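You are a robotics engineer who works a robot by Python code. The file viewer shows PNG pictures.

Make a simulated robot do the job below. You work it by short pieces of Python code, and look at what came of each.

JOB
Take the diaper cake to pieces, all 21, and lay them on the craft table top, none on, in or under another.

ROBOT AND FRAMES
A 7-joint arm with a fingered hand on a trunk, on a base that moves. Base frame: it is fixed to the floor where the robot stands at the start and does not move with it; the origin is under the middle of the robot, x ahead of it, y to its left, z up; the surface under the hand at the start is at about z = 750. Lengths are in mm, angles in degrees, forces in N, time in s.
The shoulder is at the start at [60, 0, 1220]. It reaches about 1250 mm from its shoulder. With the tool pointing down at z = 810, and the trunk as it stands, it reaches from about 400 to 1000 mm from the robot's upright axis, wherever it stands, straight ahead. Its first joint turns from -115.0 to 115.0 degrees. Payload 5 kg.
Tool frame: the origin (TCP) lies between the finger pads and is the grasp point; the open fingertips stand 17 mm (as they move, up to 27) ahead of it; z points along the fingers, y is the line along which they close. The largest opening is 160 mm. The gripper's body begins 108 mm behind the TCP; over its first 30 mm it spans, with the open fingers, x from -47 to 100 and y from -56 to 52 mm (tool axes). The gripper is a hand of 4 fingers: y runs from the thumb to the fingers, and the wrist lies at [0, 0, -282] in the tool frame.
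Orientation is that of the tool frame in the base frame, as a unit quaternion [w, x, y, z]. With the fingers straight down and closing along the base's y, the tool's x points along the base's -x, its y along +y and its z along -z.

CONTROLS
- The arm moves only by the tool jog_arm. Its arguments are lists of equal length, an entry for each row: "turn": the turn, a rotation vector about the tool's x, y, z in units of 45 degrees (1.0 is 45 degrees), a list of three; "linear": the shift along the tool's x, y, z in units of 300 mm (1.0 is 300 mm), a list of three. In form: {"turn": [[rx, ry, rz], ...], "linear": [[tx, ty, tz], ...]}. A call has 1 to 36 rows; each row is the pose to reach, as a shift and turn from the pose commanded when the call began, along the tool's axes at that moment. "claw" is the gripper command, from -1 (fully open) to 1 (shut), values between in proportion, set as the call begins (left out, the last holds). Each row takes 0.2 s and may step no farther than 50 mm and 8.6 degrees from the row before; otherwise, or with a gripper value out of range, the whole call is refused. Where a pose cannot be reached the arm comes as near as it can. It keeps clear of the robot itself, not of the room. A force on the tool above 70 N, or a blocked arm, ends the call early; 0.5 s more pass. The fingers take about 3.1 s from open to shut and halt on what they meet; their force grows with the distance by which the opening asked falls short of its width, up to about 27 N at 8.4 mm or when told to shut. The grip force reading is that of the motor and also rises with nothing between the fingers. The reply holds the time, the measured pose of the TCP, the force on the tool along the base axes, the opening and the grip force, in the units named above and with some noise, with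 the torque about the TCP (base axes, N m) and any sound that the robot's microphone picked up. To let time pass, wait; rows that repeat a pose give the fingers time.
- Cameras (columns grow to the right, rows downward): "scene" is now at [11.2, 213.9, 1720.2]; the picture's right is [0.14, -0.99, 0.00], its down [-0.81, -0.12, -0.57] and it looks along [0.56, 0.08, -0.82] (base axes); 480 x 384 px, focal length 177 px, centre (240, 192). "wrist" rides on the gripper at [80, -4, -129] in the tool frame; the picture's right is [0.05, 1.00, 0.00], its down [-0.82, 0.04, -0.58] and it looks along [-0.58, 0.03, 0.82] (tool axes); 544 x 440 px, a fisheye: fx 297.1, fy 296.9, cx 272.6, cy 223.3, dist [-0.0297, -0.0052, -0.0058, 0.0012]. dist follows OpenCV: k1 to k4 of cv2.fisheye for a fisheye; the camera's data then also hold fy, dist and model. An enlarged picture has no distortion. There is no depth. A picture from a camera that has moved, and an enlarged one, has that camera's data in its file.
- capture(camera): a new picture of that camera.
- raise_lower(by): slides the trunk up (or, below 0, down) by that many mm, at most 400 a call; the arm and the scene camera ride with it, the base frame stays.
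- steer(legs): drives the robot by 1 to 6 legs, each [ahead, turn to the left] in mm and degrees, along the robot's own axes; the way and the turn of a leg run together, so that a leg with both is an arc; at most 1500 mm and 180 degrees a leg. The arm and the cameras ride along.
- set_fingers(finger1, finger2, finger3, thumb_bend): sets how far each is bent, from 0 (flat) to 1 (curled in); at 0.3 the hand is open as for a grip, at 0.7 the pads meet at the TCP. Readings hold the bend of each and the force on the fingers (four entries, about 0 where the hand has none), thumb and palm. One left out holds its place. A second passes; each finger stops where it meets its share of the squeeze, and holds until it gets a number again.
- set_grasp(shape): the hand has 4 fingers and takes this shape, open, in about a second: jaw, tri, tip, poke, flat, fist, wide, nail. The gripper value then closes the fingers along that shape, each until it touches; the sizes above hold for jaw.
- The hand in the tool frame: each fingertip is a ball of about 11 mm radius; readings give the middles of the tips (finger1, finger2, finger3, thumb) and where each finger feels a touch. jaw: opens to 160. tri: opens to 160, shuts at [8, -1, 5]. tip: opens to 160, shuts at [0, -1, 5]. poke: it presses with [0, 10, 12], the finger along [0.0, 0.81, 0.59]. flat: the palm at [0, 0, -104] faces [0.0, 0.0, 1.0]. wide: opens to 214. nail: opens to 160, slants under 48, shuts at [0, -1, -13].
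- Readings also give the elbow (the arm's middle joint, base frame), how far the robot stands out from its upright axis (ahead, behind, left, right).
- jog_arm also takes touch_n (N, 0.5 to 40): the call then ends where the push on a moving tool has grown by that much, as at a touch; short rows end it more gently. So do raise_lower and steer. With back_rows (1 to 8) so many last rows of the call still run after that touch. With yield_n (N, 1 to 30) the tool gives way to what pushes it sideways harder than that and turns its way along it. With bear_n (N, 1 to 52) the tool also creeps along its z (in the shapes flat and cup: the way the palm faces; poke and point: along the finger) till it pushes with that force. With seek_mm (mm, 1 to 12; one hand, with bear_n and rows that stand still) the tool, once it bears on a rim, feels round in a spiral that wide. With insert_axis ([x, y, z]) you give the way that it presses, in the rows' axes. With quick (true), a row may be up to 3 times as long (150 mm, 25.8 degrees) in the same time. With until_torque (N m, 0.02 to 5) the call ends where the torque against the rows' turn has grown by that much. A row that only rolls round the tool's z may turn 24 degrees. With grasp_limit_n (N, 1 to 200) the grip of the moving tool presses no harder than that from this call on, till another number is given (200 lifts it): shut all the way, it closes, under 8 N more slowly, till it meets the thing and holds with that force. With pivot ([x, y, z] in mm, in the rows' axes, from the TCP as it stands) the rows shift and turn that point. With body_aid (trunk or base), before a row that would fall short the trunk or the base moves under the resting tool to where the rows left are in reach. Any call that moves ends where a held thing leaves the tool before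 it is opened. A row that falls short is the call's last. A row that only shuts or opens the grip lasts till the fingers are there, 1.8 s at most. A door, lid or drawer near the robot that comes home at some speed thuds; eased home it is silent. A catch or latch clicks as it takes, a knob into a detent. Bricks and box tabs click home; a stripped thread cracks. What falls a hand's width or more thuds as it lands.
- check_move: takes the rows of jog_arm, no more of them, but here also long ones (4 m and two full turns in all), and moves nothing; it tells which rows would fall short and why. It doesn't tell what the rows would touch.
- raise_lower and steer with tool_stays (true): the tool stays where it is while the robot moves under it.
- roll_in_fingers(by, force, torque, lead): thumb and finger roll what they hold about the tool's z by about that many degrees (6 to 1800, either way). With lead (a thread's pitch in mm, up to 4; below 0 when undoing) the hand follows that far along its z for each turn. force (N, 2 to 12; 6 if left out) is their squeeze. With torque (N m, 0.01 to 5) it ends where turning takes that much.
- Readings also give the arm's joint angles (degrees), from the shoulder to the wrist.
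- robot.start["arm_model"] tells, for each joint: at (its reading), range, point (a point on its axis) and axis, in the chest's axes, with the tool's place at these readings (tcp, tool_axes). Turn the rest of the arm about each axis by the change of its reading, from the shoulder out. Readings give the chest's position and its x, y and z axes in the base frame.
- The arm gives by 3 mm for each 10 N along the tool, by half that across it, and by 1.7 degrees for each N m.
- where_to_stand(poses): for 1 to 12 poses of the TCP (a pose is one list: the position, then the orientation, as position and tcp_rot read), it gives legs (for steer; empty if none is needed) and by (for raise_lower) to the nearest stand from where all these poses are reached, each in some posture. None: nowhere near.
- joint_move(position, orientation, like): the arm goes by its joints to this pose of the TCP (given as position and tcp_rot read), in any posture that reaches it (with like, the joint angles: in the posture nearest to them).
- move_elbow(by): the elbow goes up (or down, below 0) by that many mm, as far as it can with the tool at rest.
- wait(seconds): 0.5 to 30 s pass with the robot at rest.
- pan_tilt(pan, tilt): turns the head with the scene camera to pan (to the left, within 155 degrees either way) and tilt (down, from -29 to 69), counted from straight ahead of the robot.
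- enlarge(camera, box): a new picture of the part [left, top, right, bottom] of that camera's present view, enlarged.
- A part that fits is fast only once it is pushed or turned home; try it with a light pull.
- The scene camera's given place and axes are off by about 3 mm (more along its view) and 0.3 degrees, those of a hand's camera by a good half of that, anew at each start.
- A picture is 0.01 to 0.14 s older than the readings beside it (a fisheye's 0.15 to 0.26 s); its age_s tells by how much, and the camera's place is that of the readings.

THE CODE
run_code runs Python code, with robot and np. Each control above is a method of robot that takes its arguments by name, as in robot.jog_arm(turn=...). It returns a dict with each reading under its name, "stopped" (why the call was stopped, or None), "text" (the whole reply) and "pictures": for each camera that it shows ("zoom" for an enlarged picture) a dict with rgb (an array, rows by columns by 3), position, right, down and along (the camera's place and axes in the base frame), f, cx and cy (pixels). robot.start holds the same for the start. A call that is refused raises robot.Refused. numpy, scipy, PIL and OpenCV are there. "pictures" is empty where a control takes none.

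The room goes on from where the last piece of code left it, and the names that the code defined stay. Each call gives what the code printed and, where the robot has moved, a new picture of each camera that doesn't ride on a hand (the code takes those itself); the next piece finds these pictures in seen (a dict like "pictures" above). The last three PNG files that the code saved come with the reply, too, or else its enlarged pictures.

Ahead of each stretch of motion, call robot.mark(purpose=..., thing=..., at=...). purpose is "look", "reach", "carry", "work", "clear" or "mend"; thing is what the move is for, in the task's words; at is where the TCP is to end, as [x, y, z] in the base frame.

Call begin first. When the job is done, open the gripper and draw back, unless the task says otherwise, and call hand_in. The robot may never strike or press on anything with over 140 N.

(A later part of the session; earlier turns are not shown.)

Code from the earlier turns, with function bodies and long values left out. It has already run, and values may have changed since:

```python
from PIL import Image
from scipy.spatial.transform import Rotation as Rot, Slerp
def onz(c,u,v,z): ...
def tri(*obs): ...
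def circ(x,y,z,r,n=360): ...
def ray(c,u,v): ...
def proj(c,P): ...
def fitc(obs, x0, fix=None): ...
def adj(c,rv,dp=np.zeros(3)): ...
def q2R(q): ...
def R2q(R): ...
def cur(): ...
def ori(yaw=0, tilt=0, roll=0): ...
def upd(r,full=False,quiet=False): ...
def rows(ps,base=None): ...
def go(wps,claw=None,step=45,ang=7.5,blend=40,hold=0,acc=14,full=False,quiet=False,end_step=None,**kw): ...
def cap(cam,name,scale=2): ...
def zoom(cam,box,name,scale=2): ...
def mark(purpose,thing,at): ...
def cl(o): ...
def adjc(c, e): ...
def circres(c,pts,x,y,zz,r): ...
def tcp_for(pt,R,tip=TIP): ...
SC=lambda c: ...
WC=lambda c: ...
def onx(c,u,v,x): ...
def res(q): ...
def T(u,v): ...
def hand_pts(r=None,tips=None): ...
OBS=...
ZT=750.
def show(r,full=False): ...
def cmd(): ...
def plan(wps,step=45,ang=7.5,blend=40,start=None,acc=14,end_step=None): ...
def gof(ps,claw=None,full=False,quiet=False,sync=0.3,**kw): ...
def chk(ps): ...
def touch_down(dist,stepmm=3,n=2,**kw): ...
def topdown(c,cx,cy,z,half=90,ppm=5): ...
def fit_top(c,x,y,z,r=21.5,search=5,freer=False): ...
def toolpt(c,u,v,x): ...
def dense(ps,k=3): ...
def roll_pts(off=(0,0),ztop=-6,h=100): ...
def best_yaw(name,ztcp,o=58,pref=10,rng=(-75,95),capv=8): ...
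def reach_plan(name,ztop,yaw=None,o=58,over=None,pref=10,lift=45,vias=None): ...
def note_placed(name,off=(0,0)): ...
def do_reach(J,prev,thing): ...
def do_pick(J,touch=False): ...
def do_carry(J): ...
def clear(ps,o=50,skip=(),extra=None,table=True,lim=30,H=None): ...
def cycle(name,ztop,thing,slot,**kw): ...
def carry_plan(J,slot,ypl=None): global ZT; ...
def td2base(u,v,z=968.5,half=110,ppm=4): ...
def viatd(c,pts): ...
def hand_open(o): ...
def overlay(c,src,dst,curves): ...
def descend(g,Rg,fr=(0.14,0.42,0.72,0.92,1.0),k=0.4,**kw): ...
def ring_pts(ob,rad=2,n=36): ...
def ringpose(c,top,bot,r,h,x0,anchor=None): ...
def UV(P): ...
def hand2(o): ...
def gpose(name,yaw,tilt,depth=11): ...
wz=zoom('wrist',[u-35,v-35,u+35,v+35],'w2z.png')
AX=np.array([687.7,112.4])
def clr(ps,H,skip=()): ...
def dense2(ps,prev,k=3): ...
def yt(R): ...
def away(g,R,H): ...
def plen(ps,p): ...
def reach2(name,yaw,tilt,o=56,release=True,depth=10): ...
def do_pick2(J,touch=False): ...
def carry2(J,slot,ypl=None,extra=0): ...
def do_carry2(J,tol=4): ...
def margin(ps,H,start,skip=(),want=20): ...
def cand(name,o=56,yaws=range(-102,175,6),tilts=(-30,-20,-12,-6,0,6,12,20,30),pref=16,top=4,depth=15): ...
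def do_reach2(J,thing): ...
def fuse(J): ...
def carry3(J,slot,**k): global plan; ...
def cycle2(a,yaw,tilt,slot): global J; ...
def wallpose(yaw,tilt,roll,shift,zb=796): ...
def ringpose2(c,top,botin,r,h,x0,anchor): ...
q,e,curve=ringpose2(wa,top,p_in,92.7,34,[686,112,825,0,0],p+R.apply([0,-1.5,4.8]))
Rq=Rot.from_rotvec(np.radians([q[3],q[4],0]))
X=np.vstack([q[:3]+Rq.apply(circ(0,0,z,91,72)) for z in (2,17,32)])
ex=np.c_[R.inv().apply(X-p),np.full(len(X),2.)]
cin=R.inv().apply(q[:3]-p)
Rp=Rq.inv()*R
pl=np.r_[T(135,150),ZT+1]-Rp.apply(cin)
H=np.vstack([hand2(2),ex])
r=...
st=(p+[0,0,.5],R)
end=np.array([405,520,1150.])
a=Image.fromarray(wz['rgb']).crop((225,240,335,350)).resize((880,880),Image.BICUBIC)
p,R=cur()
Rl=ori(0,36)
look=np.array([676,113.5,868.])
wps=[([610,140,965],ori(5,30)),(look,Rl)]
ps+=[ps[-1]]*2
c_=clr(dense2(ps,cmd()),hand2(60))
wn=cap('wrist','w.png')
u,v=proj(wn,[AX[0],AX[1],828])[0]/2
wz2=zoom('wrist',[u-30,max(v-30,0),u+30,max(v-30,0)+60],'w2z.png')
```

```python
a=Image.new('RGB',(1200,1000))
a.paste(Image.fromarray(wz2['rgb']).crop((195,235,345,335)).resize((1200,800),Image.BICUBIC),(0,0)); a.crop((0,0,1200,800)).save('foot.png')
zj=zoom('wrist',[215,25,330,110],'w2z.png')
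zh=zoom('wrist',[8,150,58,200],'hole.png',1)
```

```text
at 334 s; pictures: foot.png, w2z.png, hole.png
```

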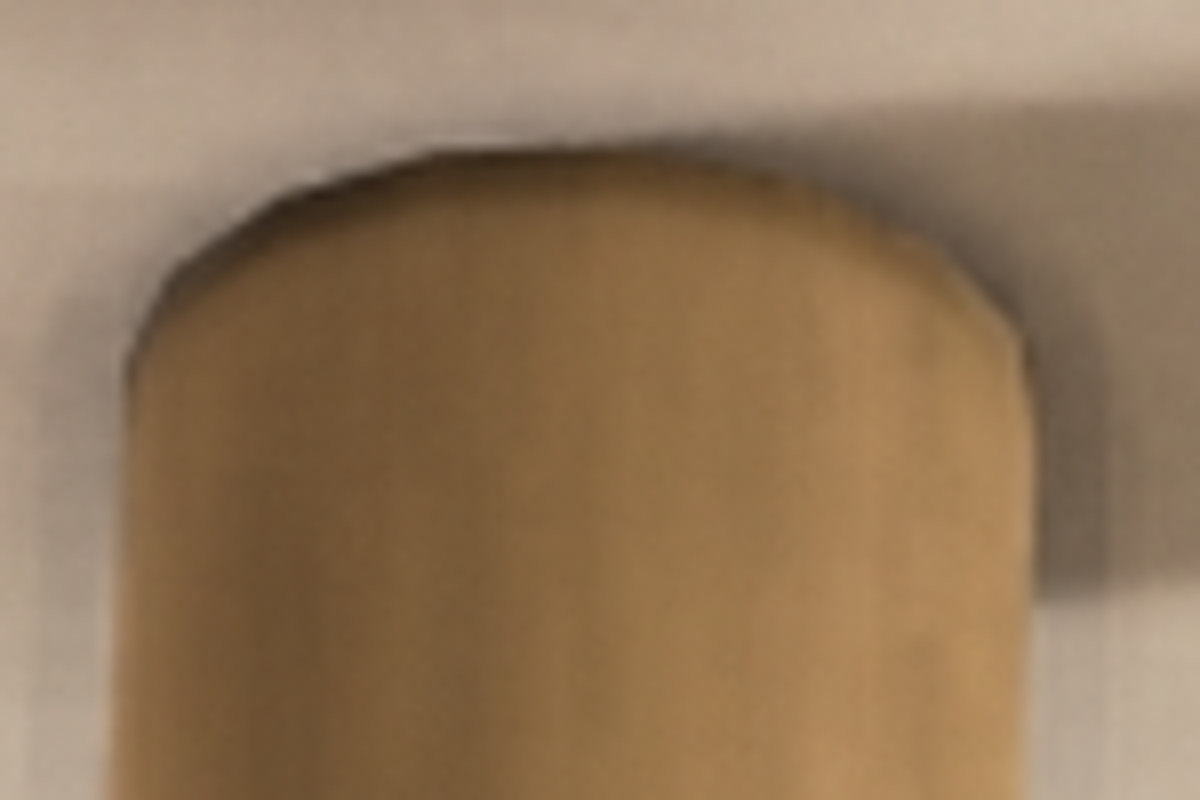

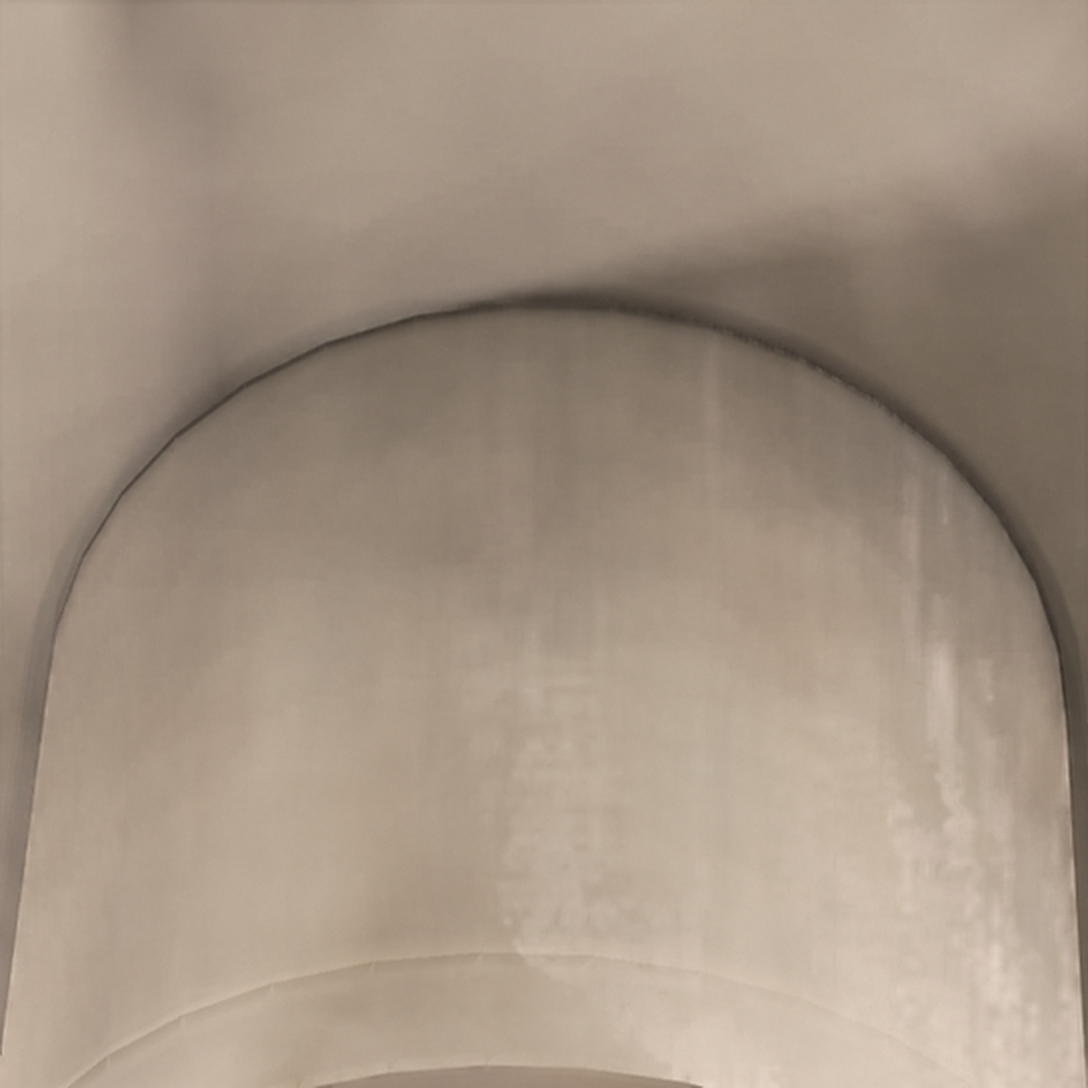

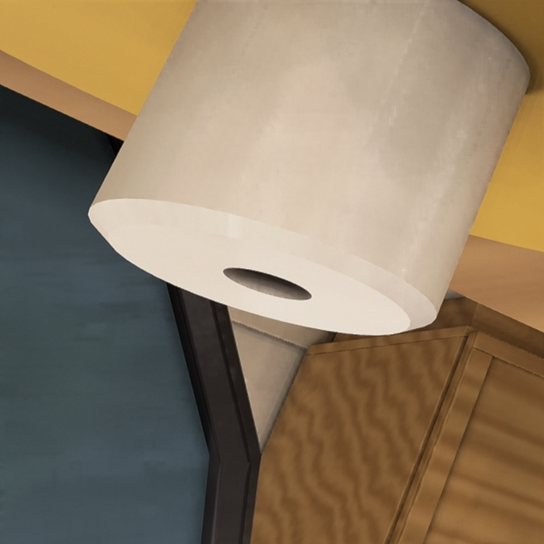

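```python
p,R=cmd(); end=np.array([470,330,1130.])
wps=[(p+[-85,0,75],R),(end,ori(0,5))]
ps=plan(wps,blend=[70],step=44,acc=11)
for H in (hand2(60),hand_open(160)):
    c_=clr(dense2(ps,(p,R)),H); print({k:round(float(v.min()),1) for k,v in c_.items() if v.min()<40}); assert min(v.min() for v in c_.values())>10
chk(ps)
mark('clear','cake base',end)
gof(ps,claw=-1,full=True)
wf=cap('wrist','w.png')
sf=zoom('scene',[158,145,345,275],'s.png')
```

```text
{'dowel': 27.4, 'lcore': 28.9}
{'dowel': 35.9}
13 every row is in reach
clock: 337.1 | position: [471.5, 329.3, 1131.0] | force: [1.2, 0.4, 0.0] | opening: 159.9 | grip_force: 0.0 | finger forces: [0.0, 0.1, 0.0, 0.0, 0.1, 0.1] | fingertips: [[28.9, 124.4, -15.2], [0.0, 89.9, 7.3], [-29.6, 124.8, -14.2], [0.4, -92.6, 4.1]] | joint angles: [-41.1, 11.5, -0.7, 121.7, -4.6, 43.0, -46.2] | elbow: [165.7, 96.7, 1693.4] | tcp_rot: [0.045, 0.001, 0.999, 0.001] | moment: [0.02, 0.0, -0.01]
at 337 s; pictures: scene, w.png, s.png
```

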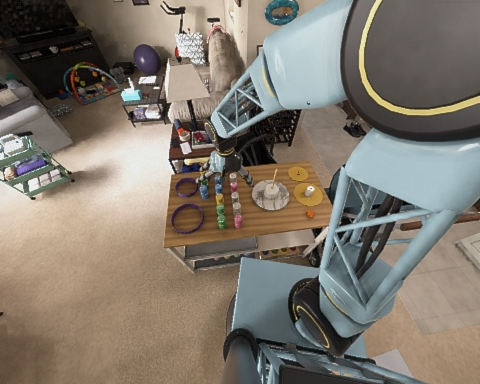

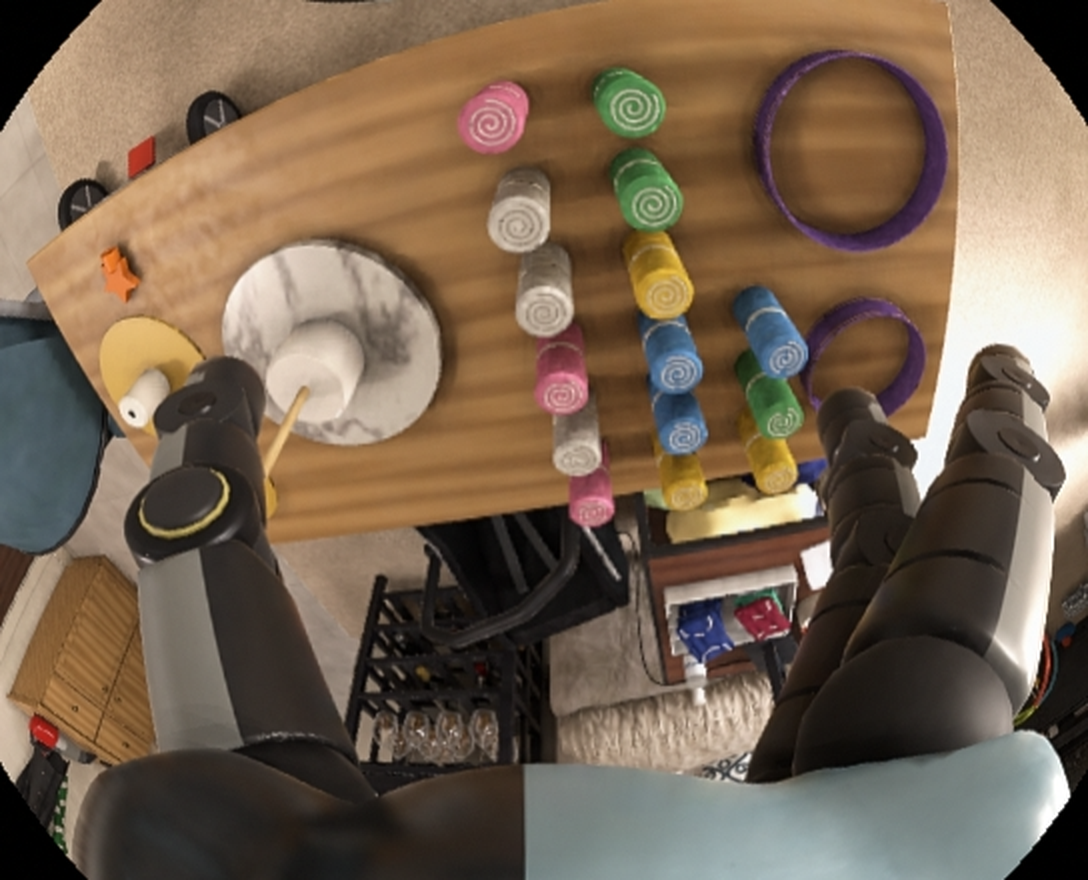

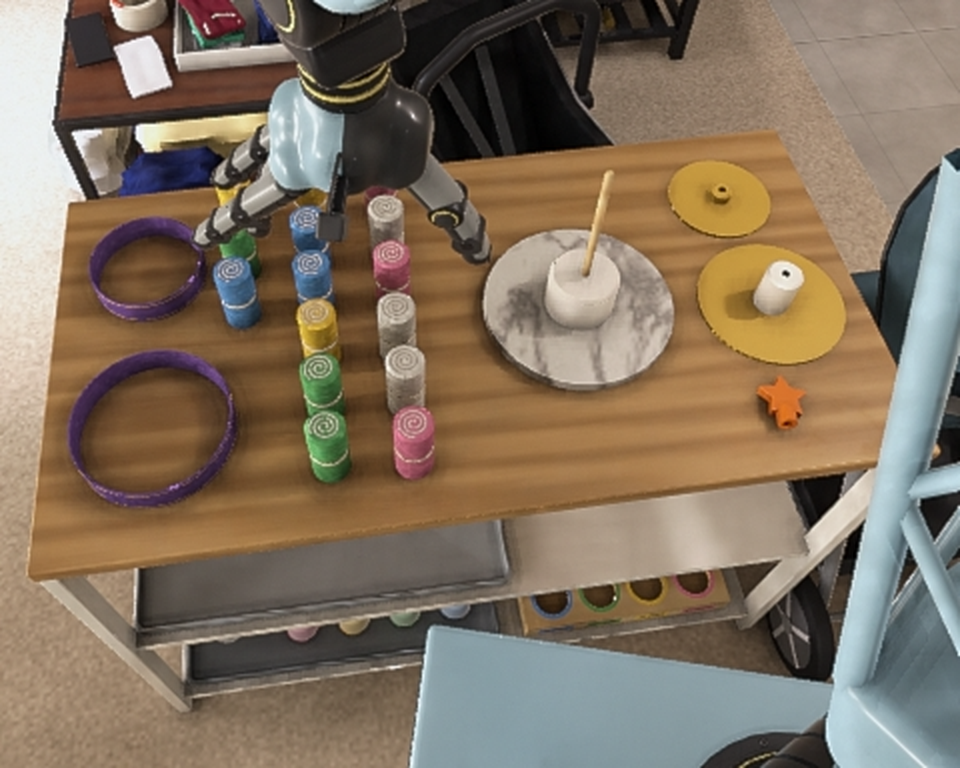

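Request:
hand_in()

```text
Handed in.
```

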